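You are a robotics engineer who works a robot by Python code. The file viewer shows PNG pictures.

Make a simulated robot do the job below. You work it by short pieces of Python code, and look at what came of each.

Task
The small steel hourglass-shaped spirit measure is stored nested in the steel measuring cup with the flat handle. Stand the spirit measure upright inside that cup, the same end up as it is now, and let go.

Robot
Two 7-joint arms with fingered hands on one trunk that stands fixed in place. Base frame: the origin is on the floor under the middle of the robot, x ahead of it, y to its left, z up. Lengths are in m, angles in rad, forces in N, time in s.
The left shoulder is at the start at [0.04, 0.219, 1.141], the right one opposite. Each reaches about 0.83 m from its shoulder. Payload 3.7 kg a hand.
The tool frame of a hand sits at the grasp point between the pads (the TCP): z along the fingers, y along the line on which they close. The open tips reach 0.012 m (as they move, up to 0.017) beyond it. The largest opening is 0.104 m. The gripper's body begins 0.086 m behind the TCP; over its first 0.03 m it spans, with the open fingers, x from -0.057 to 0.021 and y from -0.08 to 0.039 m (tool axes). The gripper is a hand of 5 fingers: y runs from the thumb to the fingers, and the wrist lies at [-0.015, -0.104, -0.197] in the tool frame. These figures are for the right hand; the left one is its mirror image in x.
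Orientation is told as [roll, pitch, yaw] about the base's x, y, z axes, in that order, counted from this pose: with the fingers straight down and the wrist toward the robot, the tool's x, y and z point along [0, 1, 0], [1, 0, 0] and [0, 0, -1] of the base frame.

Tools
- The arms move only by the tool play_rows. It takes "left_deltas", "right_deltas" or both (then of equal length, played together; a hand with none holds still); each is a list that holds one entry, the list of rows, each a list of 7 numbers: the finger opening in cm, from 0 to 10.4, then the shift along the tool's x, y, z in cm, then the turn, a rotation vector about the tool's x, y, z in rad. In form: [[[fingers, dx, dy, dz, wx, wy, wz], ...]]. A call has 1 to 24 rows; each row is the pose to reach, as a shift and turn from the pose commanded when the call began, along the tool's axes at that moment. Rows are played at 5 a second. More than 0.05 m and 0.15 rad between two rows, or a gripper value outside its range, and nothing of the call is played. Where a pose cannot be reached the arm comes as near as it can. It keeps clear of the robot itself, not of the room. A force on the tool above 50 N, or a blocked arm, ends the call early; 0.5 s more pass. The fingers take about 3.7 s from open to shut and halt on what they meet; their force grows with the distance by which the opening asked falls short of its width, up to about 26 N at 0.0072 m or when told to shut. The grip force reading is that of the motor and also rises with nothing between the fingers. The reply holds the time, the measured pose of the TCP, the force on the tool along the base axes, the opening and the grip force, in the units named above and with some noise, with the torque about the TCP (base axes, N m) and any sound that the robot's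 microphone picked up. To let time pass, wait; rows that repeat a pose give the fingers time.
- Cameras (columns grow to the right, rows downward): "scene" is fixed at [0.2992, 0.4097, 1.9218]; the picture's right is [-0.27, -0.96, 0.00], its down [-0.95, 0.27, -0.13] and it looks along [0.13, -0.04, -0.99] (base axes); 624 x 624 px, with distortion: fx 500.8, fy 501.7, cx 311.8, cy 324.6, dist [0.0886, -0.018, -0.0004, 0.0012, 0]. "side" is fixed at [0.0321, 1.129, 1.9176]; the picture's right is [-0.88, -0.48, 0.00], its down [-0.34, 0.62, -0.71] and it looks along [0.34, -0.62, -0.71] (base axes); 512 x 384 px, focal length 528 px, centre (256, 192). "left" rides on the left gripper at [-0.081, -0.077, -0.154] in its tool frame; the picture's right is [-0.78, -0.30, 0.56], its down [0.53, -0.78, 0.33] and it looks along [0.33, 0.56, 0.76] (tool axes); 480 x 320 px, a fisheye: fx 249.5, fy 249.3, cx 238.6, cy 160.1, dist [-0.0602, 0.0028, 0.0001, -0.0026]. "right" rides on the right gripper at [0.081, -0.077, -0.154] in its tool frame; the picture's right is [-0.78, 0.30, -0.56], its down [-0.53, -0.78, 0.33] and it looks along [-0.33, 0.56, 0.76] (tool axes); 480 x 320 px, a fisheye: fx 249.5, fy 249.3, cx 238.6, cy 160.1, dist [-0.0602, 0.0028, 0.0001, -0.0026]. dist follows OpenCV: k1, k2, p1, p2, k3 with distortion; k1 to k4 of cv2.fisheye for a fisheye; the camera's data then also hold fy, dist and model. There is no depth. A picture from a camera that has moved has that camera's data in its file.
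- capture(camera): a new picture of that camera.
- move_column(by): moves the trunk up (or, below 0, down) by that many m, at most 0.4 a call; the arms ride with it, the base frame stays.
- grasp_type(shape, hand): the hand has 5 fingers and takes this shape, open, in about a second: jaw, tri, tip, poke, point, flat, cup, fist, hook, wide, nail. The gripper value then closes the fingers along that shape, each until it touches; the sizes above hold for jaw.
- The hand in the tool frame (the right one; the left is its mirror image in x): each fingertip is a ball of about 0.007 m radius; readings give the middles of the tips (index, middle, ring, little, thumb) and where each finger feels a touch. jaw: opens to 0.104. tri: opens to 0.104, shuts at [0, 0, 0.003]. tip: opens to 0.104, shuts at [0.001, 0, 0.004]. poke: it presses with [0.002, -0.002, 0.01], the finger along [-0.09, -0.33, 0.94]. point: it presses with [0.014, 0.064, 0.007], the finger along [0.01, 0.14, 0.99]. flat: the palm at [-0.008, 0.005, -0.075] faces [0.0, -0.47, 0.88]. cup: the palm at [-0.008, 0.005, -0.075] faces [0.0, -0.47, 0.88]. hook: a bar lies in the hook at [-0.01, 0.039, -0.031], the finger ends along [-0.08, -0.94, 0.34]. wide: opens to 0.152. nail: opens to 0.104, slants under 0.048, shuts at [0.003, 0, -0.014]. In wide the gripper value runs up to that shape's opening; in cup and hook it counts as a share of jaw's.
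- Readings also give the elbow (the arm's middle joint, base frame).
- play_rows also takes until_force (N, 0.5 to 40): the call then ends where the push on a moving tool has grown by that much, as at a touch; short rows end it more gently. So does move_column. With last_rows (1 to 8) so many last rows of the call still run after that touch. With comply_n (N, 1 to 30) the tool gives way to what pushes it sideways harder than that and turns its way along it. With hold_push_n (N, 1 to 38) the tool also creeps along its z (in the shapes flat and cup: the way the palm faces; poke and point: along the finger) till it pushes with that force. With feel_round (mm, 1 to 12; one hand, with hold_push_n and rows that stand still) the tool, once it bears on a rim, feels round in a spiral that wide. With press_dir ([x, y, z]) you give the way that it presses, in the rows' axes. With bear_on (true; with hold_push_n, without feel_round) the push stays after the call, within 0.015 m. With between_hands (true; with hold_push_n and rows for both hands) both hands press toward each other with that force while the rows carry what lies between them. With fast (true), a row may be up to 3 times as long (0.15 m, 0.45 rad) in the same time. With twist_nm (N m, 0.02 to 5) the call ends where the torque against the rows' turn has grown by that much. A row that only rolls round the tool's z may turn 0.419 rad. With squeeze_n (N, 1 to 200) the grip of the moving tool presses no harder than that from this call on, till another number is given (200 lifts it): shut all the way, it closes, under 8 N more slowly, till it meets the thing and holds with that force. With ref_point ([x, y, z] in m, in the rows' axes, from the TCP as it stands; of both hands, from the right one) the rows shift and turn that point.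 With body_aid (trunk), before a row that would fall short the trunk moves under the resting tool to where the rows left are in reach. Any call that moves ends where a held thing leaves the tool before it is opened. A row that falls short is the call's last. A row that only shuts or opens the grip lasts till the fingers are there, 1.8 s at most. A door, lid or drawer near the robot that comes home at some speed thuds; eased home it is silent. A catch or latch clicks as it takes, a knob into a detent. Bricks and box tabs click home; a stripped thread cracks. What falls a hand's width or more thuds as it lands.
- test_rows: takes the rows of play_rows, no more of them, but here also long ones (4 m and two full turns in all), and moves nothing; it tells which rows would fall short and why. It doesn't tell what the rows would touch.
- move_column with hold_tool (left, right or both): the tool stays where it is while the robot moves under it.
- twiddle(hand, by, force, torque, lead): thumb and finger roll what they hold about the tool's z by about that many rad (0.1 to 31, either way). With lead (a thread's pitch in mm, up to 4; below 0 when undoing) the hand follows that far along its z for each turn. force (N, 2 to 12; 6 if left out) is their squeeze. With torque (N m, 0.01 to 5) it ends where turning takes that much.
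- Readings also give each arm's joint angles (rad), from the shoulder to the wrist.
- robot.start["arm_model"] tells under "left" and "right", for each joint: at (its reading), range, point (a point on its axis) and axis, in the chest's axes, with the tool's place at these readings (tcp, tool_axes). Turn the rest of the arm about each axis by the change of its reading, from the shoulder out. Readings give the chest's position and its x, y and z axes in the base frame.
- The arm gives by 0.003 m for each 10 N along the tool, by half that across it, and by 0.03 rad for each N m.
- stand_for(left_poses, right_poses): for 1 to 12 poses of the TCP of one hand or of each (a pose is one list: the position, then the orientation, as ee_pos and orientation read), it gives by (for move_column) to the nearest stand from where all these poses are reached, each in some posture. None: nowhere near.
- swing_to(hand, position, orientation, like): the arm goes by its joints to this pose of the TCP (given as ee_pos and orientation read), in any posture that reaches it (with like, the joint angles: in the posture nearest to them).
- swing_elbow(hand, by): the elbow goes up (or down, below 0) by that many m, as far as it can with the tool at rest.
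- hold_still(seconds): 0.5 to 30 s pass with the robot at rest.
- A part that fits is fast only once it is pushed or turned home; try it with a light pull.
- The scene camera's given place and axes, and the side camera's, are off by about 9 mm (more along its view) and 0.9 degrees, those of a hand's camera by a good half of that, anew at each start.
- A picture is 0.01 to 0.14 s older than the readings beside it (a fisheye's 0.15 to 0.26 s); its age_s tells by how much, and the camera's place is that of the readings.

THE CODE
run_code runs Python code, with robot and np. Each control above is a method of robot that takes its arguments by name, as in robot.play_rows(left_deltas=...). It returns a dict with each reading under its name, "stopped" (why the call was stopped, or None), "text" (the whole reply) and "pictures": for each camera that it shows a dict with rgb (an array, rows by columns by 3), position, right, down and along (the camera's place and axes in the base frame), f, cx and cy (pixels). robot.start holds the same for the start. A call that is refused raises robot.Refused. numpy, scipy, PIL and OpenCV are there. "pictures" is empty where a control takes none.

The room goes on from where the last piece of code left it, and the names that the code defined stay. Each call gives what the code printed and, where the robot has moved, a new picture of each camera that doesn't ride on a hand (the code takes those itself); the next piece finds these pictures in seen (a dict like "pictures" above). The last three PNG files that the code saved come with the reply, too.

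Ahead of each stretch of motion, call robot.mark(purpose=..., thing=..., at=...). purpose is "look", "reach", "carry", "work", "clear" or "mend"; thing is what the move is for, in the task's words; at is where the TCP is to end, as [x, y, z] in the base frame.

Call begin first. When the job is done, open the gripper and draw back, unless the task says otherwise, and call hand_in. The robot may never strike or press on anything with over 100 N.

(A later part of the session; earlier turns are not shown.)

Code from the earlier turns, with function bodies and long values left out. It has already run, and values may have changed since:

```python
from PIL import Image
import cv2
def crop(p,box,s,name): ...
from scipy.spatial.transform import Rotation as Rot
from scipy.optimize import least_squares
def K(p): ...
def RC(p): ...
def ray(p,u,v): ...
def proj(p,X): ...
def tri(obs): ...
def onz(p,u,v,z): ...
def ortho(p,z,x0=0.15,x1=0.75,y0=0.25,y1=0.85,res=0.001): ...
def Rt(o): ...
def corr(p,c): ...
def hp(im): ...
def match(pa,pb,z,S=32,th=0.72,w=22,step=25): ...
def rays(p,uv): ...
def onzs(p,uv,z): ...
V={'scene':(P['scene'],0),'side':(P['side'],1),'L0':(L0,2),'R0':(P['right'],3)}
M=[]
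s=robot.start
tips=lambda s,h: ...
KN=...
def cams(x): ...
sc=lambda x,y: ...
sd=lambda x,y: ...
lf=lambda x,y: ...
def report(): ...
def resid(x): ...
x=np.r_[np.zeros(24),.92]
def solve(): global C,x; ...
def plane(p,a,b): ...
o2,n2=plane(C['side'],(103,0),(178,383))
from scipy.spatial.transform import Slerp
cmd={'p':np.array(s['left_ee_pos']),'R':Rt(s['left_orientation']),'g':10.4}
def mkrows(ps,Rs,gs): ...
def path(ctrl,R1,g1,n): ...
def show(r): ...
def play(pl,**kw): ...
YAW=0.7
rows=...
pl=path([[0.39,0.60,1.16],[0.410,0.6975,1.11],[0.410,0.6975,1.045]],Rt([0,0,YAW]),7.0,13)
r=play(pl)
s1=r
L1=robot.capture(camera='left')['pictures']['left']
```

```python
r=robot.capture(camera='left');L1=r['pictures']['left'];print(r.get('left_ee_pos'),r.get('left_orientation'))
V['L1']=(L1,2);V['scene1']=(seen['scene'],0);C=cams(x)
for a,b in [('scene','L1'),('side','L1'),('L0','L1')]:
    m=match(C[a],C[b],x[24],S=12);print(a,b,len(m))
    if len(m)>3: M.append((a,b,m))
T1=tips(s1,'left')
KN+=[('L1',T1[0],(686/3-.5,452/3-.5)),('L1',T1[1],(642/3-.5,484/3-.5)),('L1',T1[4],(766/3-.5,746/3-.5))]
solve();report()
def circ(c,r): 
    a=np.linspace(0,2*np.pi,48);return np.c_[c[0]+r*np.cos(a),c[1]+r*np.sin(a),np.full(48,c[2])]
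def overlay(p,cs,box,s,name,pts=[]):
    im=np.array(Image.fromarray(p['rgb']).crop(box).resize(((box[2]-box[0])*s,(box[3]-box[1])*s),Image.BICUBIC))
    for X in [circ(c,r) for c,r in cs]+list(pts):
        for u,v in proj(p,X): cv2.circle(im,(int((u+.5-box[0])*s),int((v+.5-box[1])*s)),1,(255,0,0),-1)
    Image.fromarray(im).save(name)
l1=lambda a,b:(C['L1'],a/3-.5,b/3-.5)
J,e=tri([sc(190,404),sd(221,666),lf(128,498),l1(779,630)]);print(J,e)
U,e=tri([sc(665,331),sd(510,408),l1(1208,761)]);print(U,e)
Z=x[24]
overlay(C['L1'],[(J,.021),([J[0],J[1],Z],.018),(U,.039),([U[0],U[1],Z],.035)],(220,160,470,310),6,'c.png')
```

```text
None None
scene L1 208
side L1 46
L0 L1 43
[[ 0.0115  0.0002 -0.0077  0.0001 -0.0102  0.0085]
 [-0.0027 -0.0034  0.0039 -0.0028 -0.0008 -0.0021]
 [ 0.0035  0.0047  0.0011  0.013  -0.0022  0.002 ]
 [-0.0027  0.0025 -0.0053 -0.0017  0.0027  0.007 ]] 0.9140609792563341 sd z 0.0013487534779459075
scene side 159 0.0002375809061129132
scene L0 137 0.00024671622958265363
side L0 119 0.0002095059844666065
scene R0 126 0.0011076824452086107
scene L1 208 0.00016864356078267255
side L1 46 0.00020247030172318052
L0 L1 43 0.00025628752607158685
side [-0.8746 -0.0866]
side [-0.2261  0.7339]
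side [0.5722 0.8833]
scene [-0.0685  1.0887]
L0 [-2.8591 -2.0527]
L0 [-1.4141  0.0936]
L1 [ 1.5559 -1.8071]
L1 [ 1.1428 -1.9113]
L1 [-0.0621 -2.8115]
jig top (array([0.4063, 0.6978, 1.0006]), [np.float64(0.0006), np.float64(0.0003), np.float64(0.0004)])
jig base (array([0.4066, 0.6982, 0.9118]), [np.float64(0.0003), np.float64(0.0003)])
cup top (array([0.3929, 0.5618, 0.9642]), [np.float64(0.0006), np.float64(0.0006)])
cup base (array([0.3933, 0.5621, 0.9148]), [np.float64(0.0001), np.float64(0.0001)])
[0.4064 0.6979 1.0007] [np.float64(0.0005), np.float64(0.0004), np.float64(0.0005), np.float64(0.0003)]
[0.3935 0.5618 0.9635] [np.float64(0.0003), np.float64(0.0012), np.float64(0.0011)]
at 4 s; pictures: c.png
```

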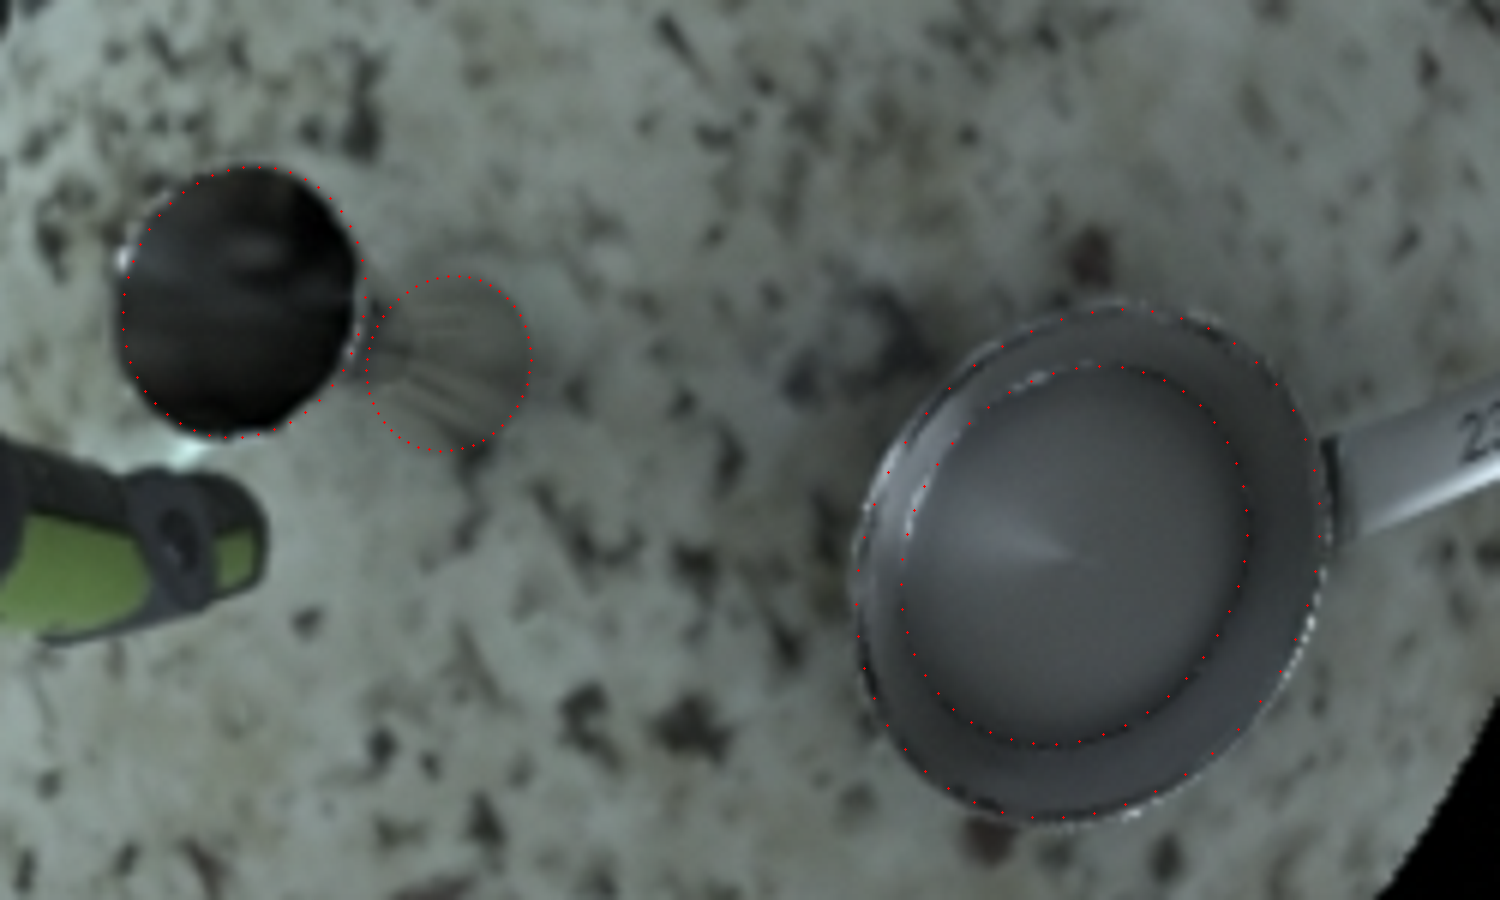

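```python
G=np.array([0.4068,0.6993,0.989])
robot.mark(purpose='reach',thing='spirit measure',at=G.tolist())
r=play(path([[G[0],G[1],1.025],G],Rt([0,0,YAW]),5.8,6),until_force=4);s2=r
L2=robot.capture(camera='left')['pictures']['left']
c2=corr(L2,x[12:18])
overlay(c2,[(J,.021),([J[0],J[1],Z],.018)],(150,100,350,300),6,'c.png',[tips(r,'left')])
S2=robot.capture(camera='side')['pictures']['side']
crop(S2,(150,260,270,380),8,'b.png')
```

```text
stopped None
clock 7.7
left_ee_pos [0.4072, 0.6992, 0.9896]
left_orientation [0.003, 0.004, 0.697]
left_contact_force [0.2, 0.0, -0.3]
left_ft_torque [-0.01, -0.05, -0.03]
left_grip_width 0.0597
left_grasp_force 0.0
left_fingertips [[-0.0092, 0.0358, 0.0043], [0.0091, 0.037, 0.0039], [0.0254, -0.0066, -0.0552], [0.0359, -0.0081, -0.0627], [0.0007, -0.0383, 0.0024]]
left_elbow [0.0667, 0.53, 1.0827]
at 8 s; pictures: scene, side, c.png, b.png
```

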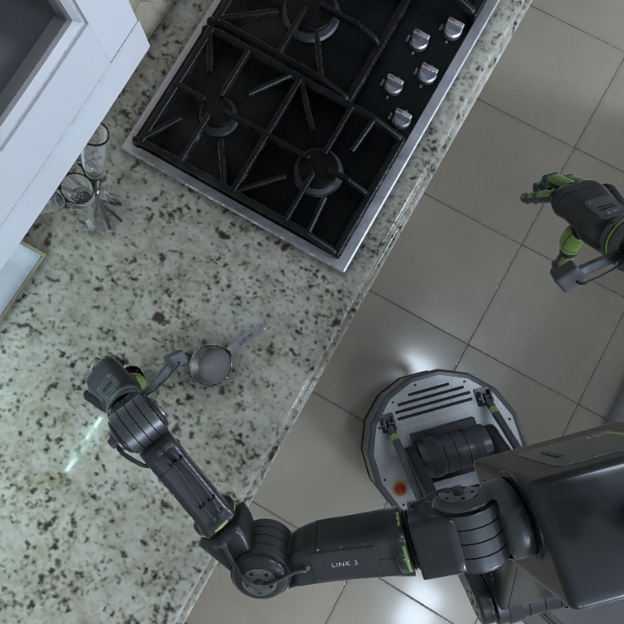

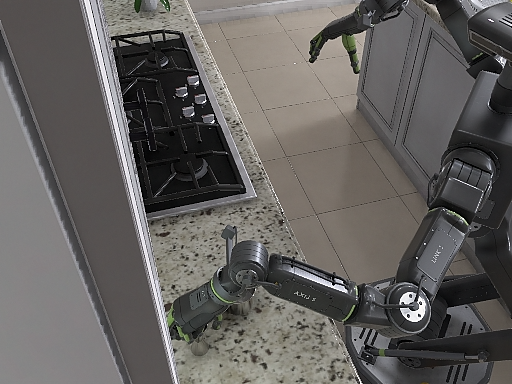

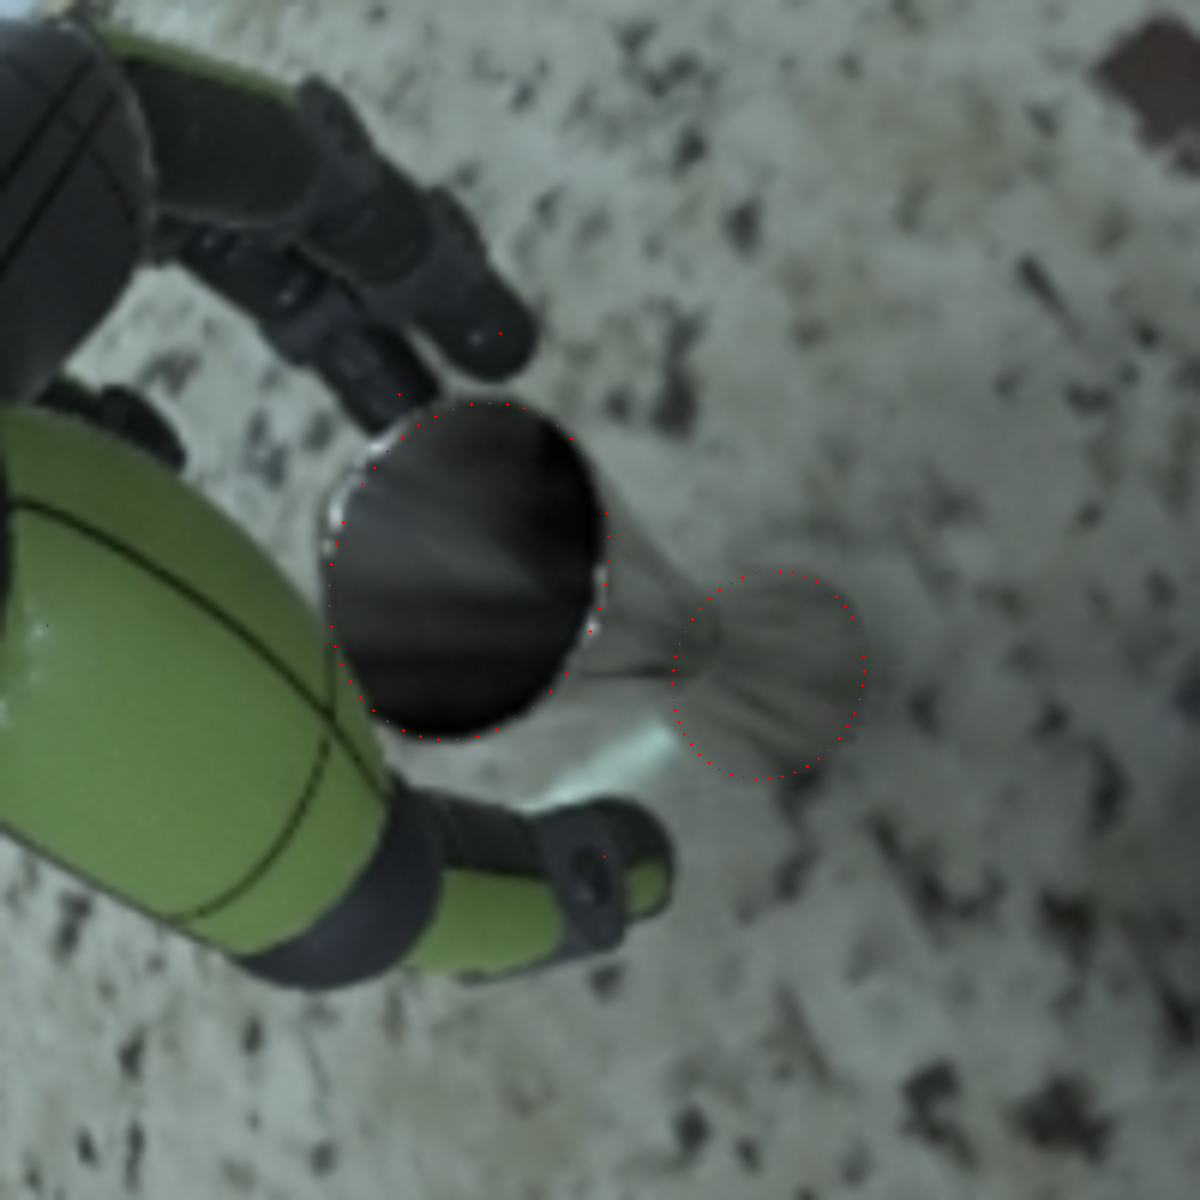

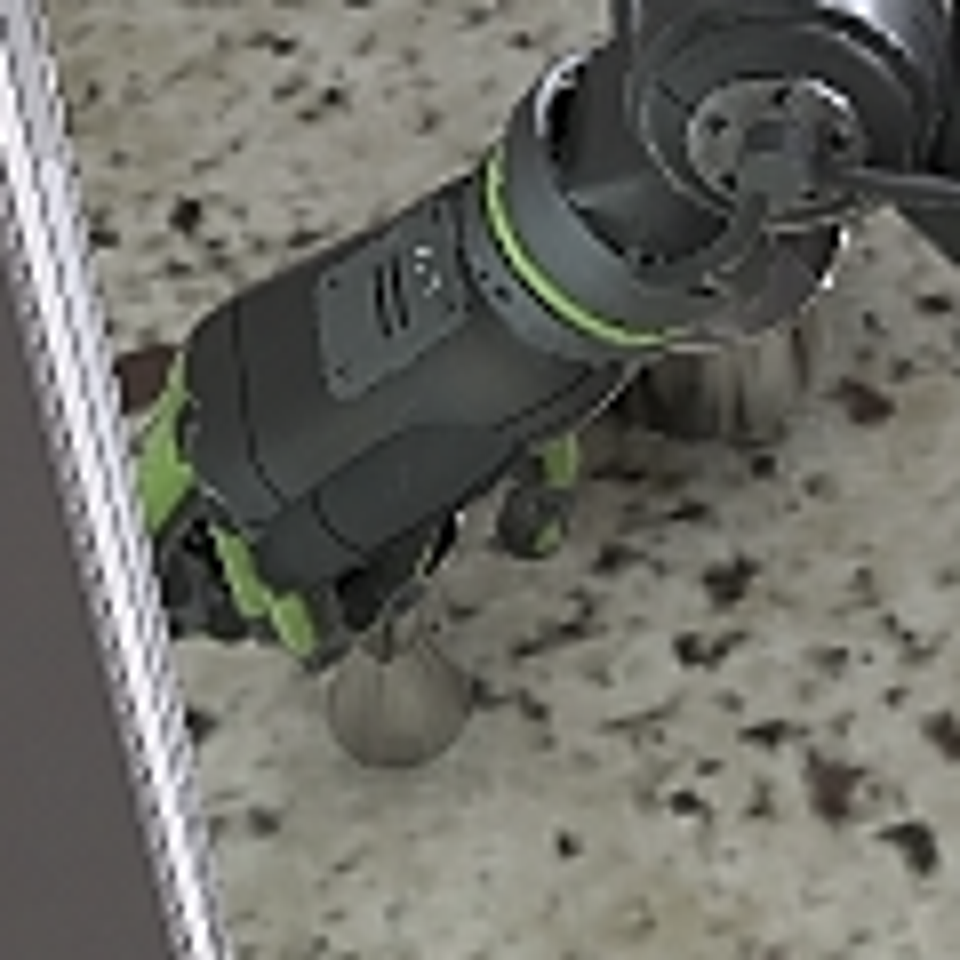

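```python
robot.mark(purpose='reach',thing='spirit measure',at=G.tolist())
r=play((np.array([cmd['p']]),[cmd['R']],[0.0]),squeeze_n=8);s3=r
L3=robot.capture(camera='left')['pictures']['left']
c3=corr(L3,x[12:18])
overlay(c3,[(J,.021),([J[0],J[1],Z],.018)],(150,100,350,300),6,'c.png',[tips(r,'left')])
crop(robot.capture(camera='side')['pictures']['side'],(150,260,270,380),8,'b.png')
```

```text
stopped None
clock 9.6
left_ee_pos [0.4072, 0.6993, 0.9894]
left_orientation [0.003, 0.005, 0.695]
left_contact_force [-0.8, 0.0, -0.2]
left_ft_torque [0.01, 0.0, 0.0]
left_grip_width 0.0293
left_grasp_force 7.7
left_fingertips [[-0.0096, 0.0205, 0.004], [0.0089, 0.0199, 0.0033], [0.0259, -0.007, -0.06], [0.0365, -0.0076, -0.0655], [0.0004, -0.0235, 0.003]]
left_elbow [0.0667, 0.53, 1.0827]
left_touch: [[-0.0069, 0.0151, 0.0026], [0.0091, 0.0155, 0.001], -, -, [0.0016, -0.0187, 0.0013]]
at 10 s; pictures: scene, side, c.png, b.png
```

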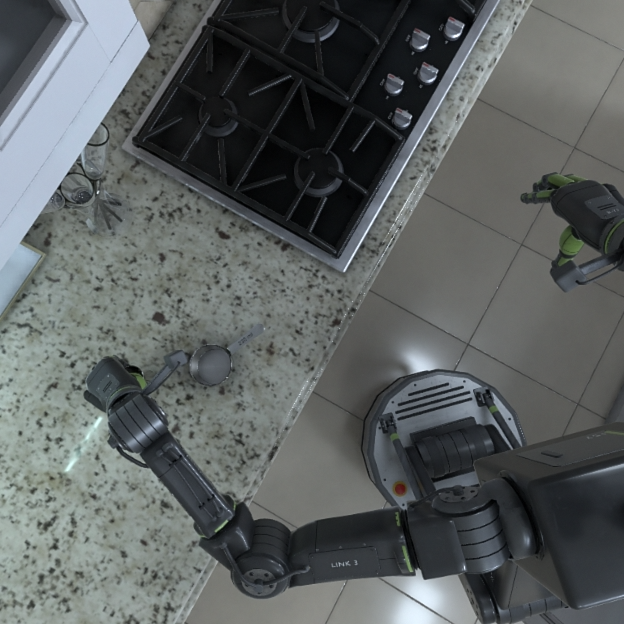

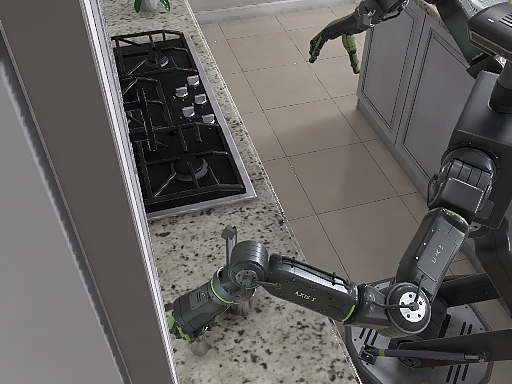

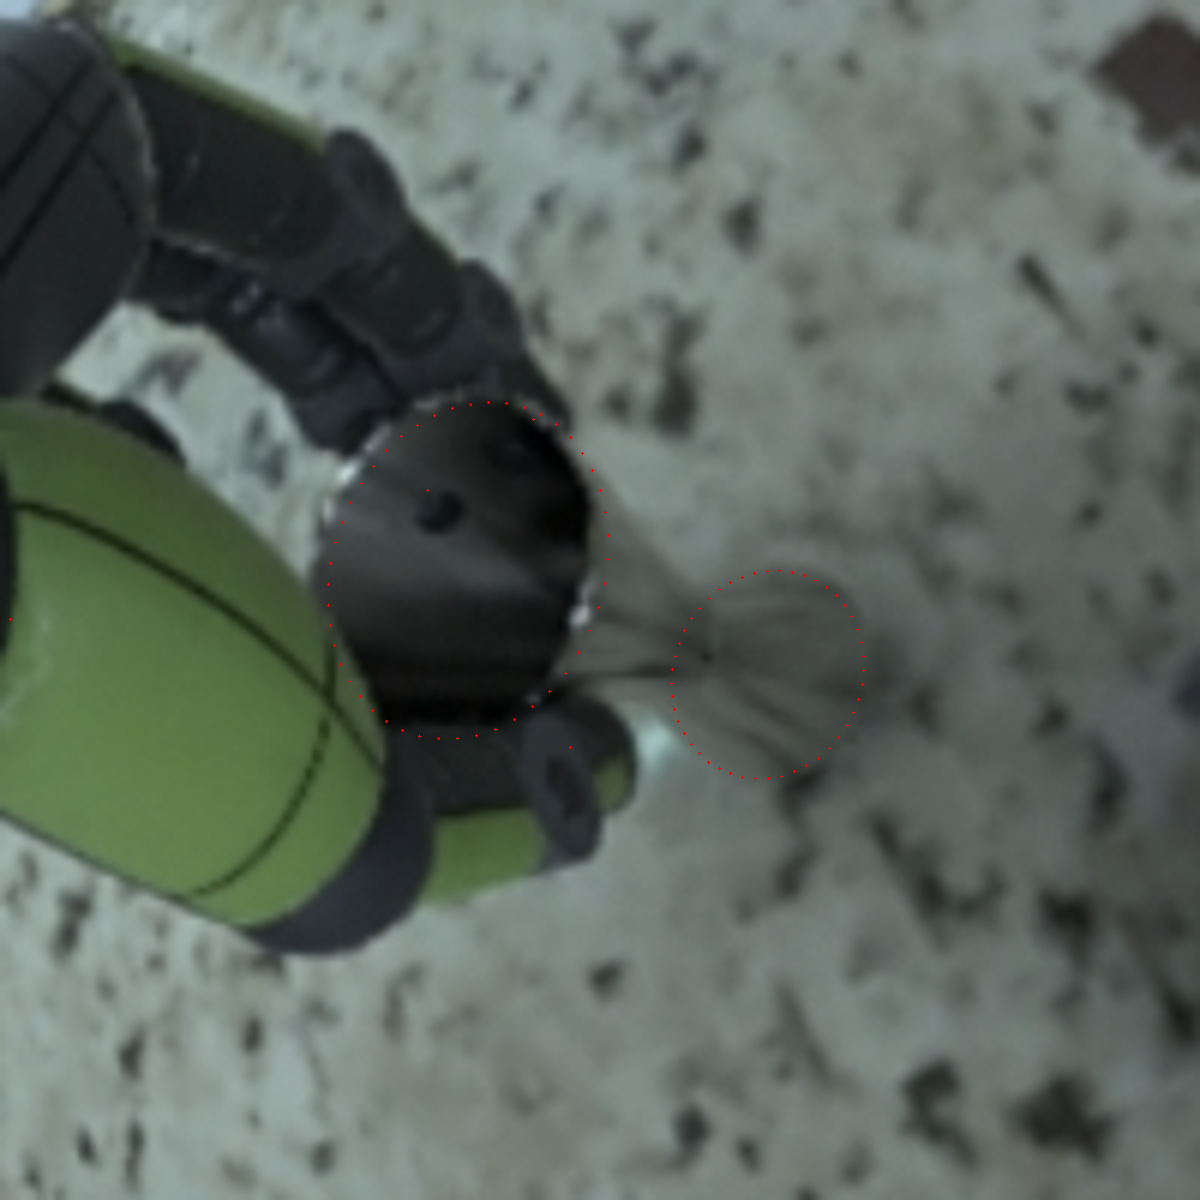

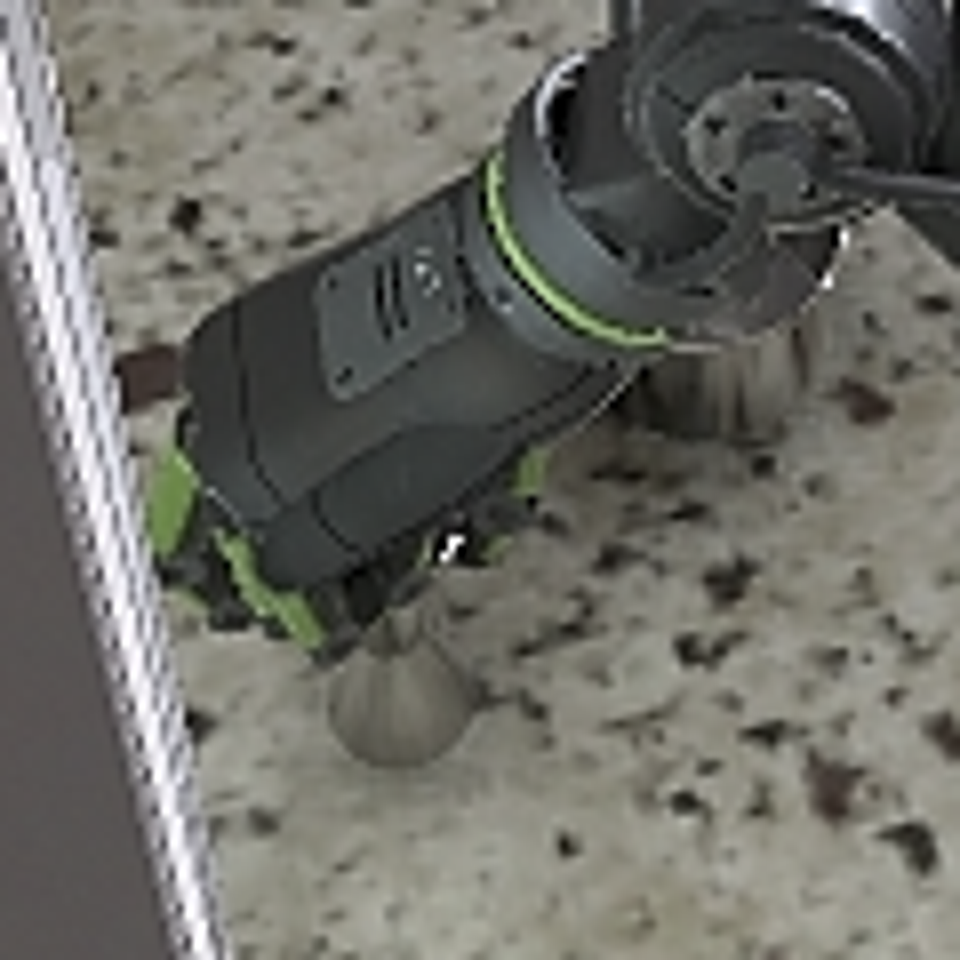

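```python
D=G+np.array([U[0]-J[0],U[1]-J[1],0]);ez=np.array([0,0,1.])
robot.mark(purpose='carry',thing='spirit measure',at=(D+.066*ez).tolist())
r=play(path([G+.10*ez,D+.10*ez,D+.066*ez],Rt([0,0,YAW]),0.0,13));s4=r
L4=robot.capture(camera='left')['pictures']['left']
c4=corr(L4,x[12:18]);dl=np.array(r['left_ee_pos'])-s3['left_ee_pos']
overlay(c4,[(J+dl,.021),(np.array([J[0],J[1],Z])+dl,.018),(U,.039),([U[0],U[1],Z],.035)],(150,100,350,300),6,'c.png')
S=robot.capture(camera='side')['pictures']['side']
overlay(corr(S,x[6:12]),[(np.array([J[0],J[1],Z])+dl,.018)],(180,210,300,330),8,'b.png')
```

```text
stopped None
clock 12.5
left_ee_pos [0.3932, 0.5616, 1.0572]
left_orientation [0.002, 0.006, 0.698]
left_contact_force [-0.5, -0.3, -0.4]
left_ft_torque [0.0, -0.01, 0.0]
left_grip_width 0.0292
left_grasp_force 7.7
left_fingertips [[-0.0096, 0.0205, 0.004], [0.0089, 0.0199, 0.0033], [0.0242, -0.0055, -0.0653], [0.0376, -0.0059, -0.0707], [0.0004, -0.0235, 0.003]]
left_elbow [0.071, 0.5304, 1.0813]
left_touch: [[-0.0068, 0.0146, 0.0021], [0.0076, 0.0153, 0.0013], -, -, [0.0013, -0.0181, 0.0002]]
at 12 s; pictures: scene, side, c.png, b.png
```

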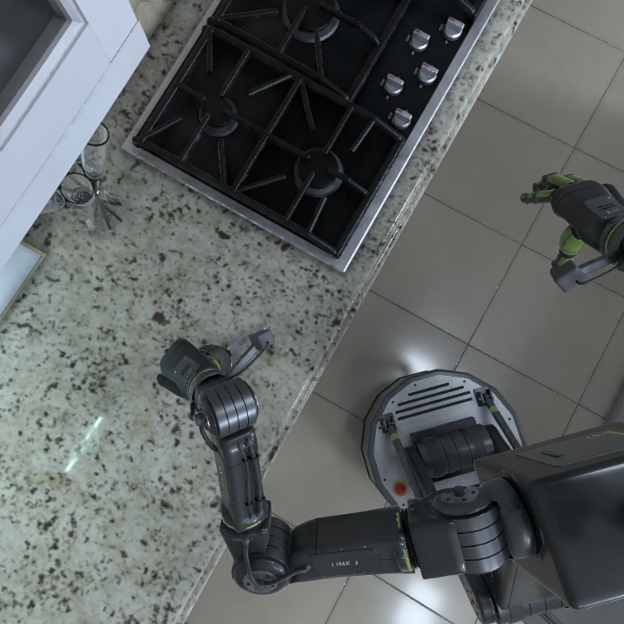

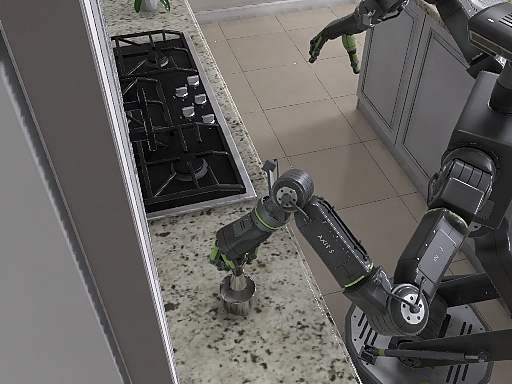

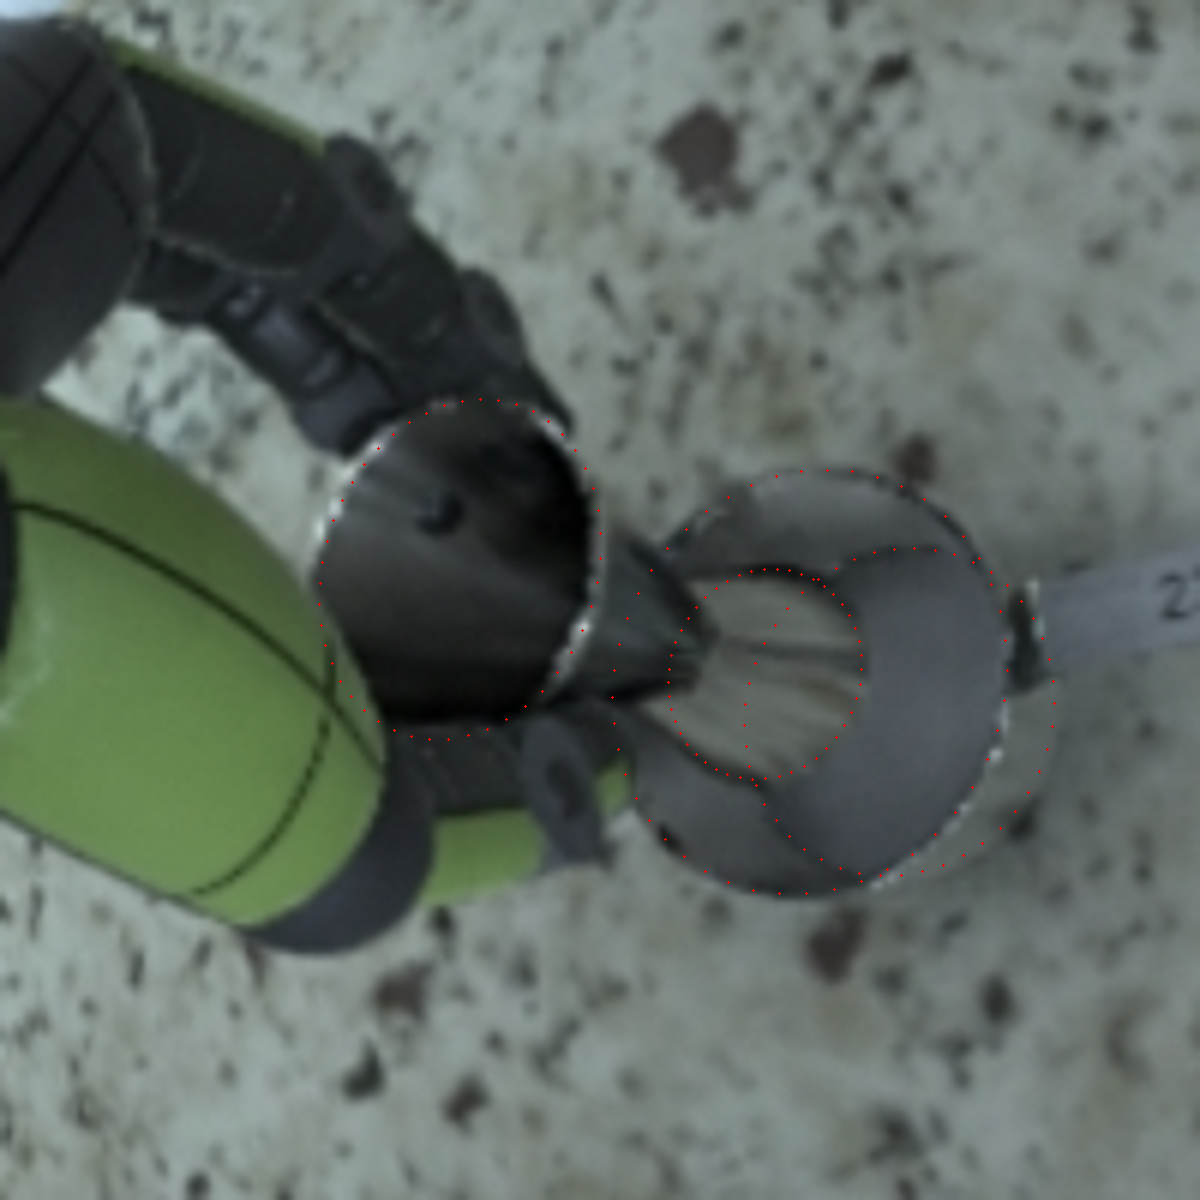

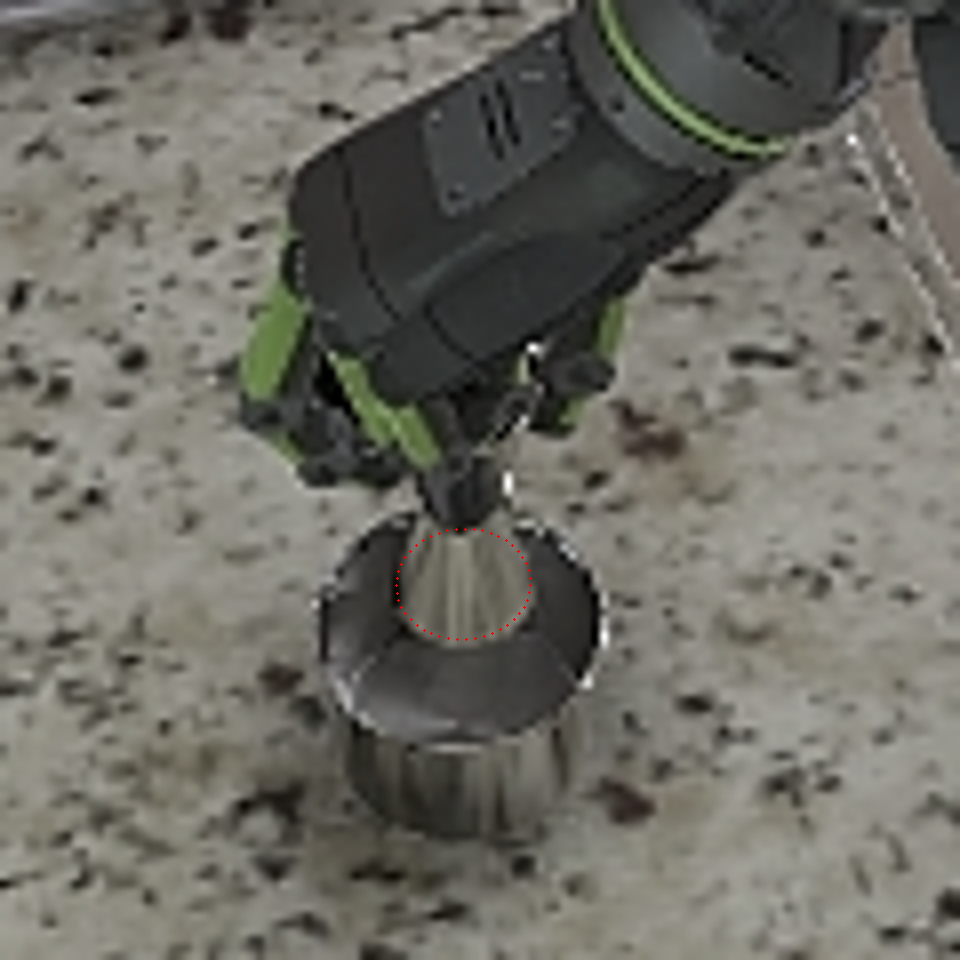

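```python
robot.mark(purpose='carry',thing='spirit measure',at=(D+.001*ez).tolist())
hs=[.062,.052,.040,.028,.018,.012,.0085,.006,.0045,.003,.0018,.0006,-.0006]
r=play((np.array([D+h*ez for h in hs]),[cmd['R']]*len(hs),[0.]*len(hs)),until_force=2.0);s5=r
L5=robot.capture(camera='left')['pictures']['left']
c5=corr(L5,x[12:18]);dl=np.array(r['left_ee_pos'])-s3['left_ee_pos']
overlay(c5,[(J+dl,.021),(np.array([J[0],J[1],Z])+dl,.018),(U,.039),([U[0],U[1],Z],.035)],(150,100,350,300),6,'c.png')
crop(robot.capture(camera='side')['pictures']['side'],(180,210,300,330),8,'b.png')
```

```text
stopped stopped in row 13 (left hand): the force on the tool changed by as much as was asked; the commanded pose now lies on the row's line, as far along as the tool got
clock 16.6
left_ee_pos [0.3926, 0.5628, 0.9928]
left_orientation [0.002, 0.006, 0.698]
left_contact_force [-0.4, 0.0, -0.5]
left_ft_torque [0.03, 0.02, -0.02]
left_grip_width 0.0292
left_grasp_force 7.8
left_fingertips [[-0.0075, 0.0186, 0.0035], [0.0091, 0.0198, 0.0027], [0.0242, -0.0055, -0.0653], [0.0376, -0.0059, -0.0707], [0.0004, -0.0235, 0.003]]
left_elbow [0.0631, 0.5156, 1.0246]
left_touch: [[-0.0062, 0.016, 0.0025], [0.0078, 0.0148, 0.0023], -, -, [0.0005, -0.0196, 0.0012]]
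at 17 s; pictures: scene, side, c.png, b.png
```

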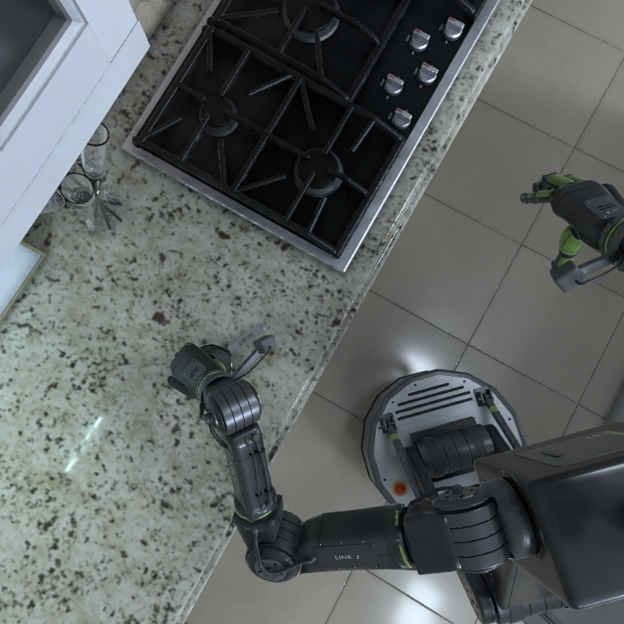

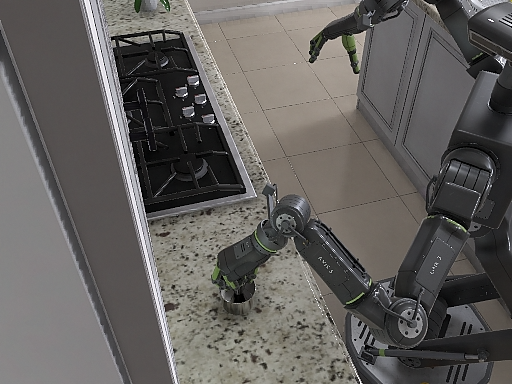

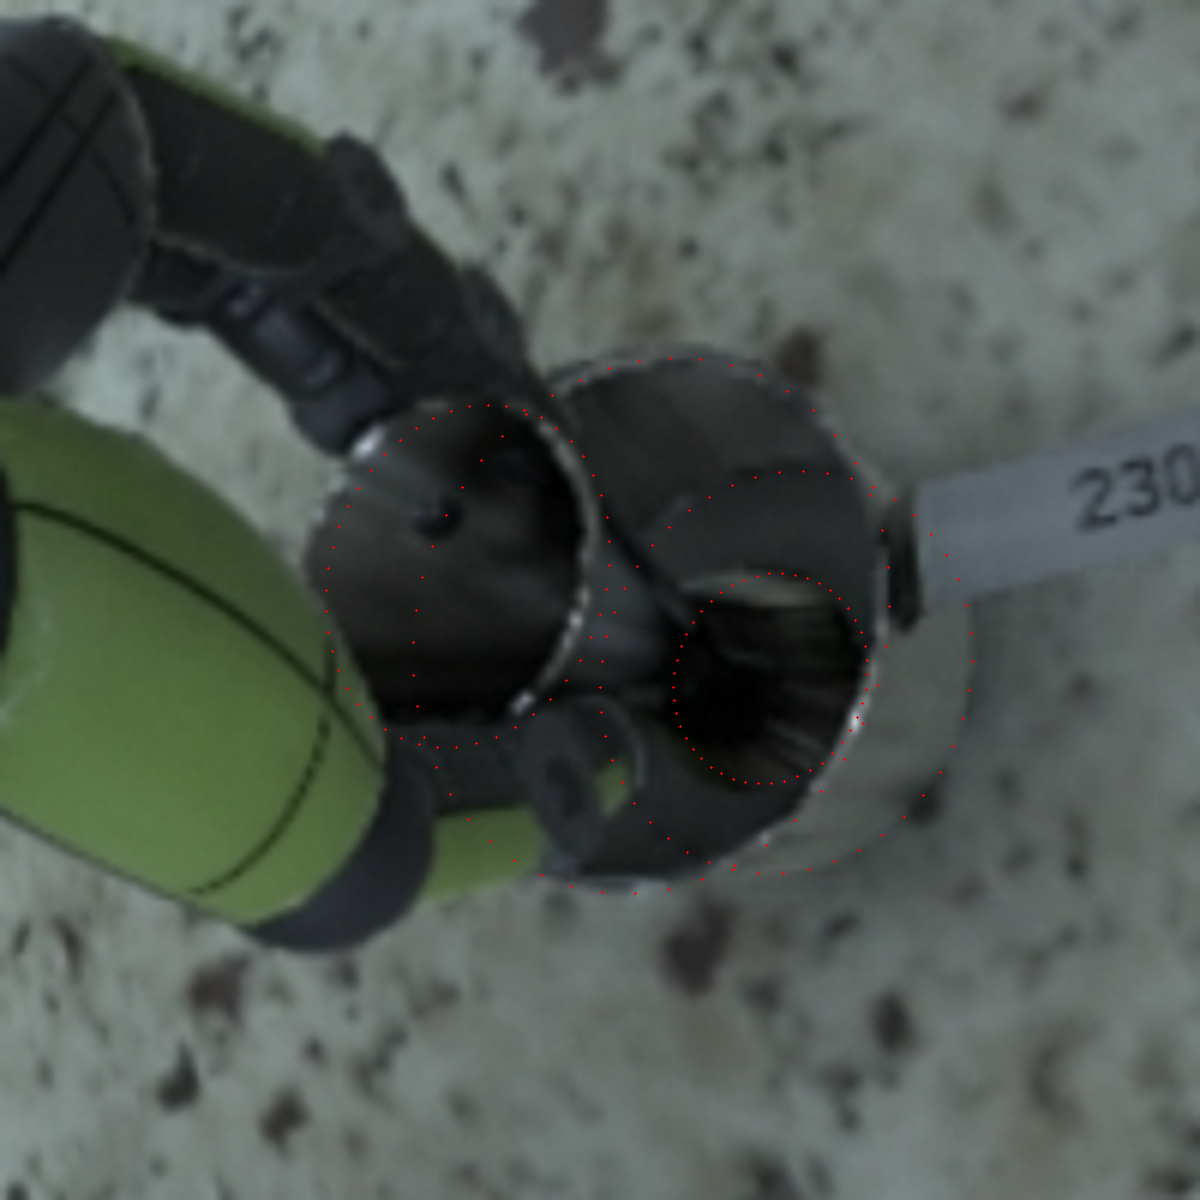

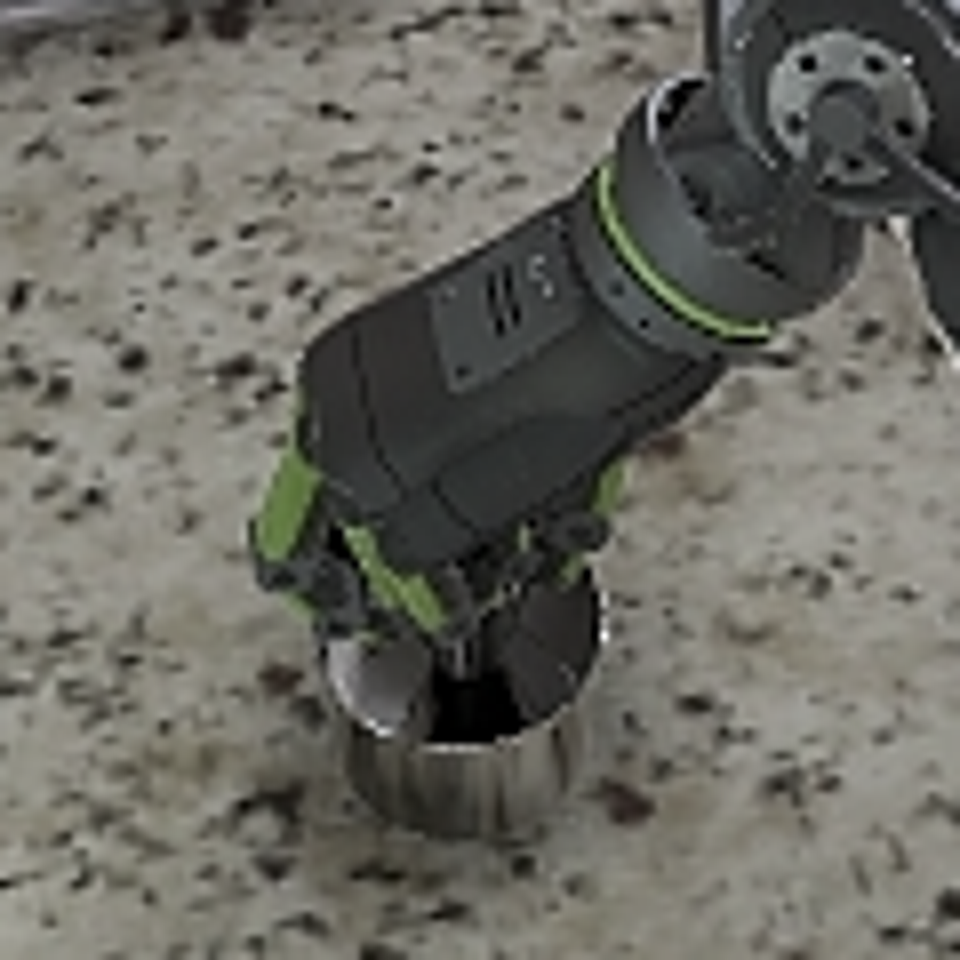

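```python
E=np.array([0.335,0.47,1.14])
robot.mark(purpose='clear',thing='spirit measure',at=E.tolist())
r=play((np.array([cmd['p']]),[cmd['R']],[6.2]))
if r['left_grip_width']>0.054 and not r['stopped']:
    p0=cmd['p'].copy()
    r=play(path([p0+.09*ez,p0+.14*ez,E],cmd['R'],7.5,10))
L6=robot.capture(camera='left')['pictures']['left']
S6=robot.capture(camera='side')['pictures']['side'];T6=robot.capture(camera='scene')['pictures']['scene']
crop(L6,(0,0,480,320),3,'c.png');crop(S6,(180,210,300,330),8,'b.png');crop(T6,(160,310,280,410),8,'a.png')
```

```text
stopped None
clock 18.1
left_ee_pos [0.3926, 0.5626, 0.9933]
left_orientation [0.002, 0.005, 0.697]
left_contact_force [0.9, 0.2, -0.3]
left_ft_torque [-0.05, -0.01, -0.02]
left_grip_width 0.0617
left_grasp_force 0.0
left_fingertips [[-0.0084, 0.0386, 0.0041], [0.0083, 0.0377, 0.004], [0.024, -0.0074, -0.056], [0.0376, -0.0079, -0.0632], [0.0001, -0.0392, 0.003]]
left_elbow [0.0631, 0.5156, 1.0246]
stopped None
clock 20.5
left_ee_pos [0.3357, 0.4701, 1.1403]
left_orientation [0.005, -0.001, 0.698]
left_contact_force [-0.8, 0.2, -0.1]
left_ft_torque [0.01, -0.02, 0.01]
left_grip_width 0.0735
left_grasp_force 0.0
left_fingertips [[-0.0088, 0.0437, 0.0033], [0.0078, 0.044, 0.0047], [0.0248, -0.0076, -0.0555], [0.0372, -0.0079, -0.0617], [0.0005, -0.0454, 0.0038]]
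left_elbow [0.0526, 0.5366, 1.1565]
at 21 s; pictures: scene, side, c.png, b.png, a.png
```

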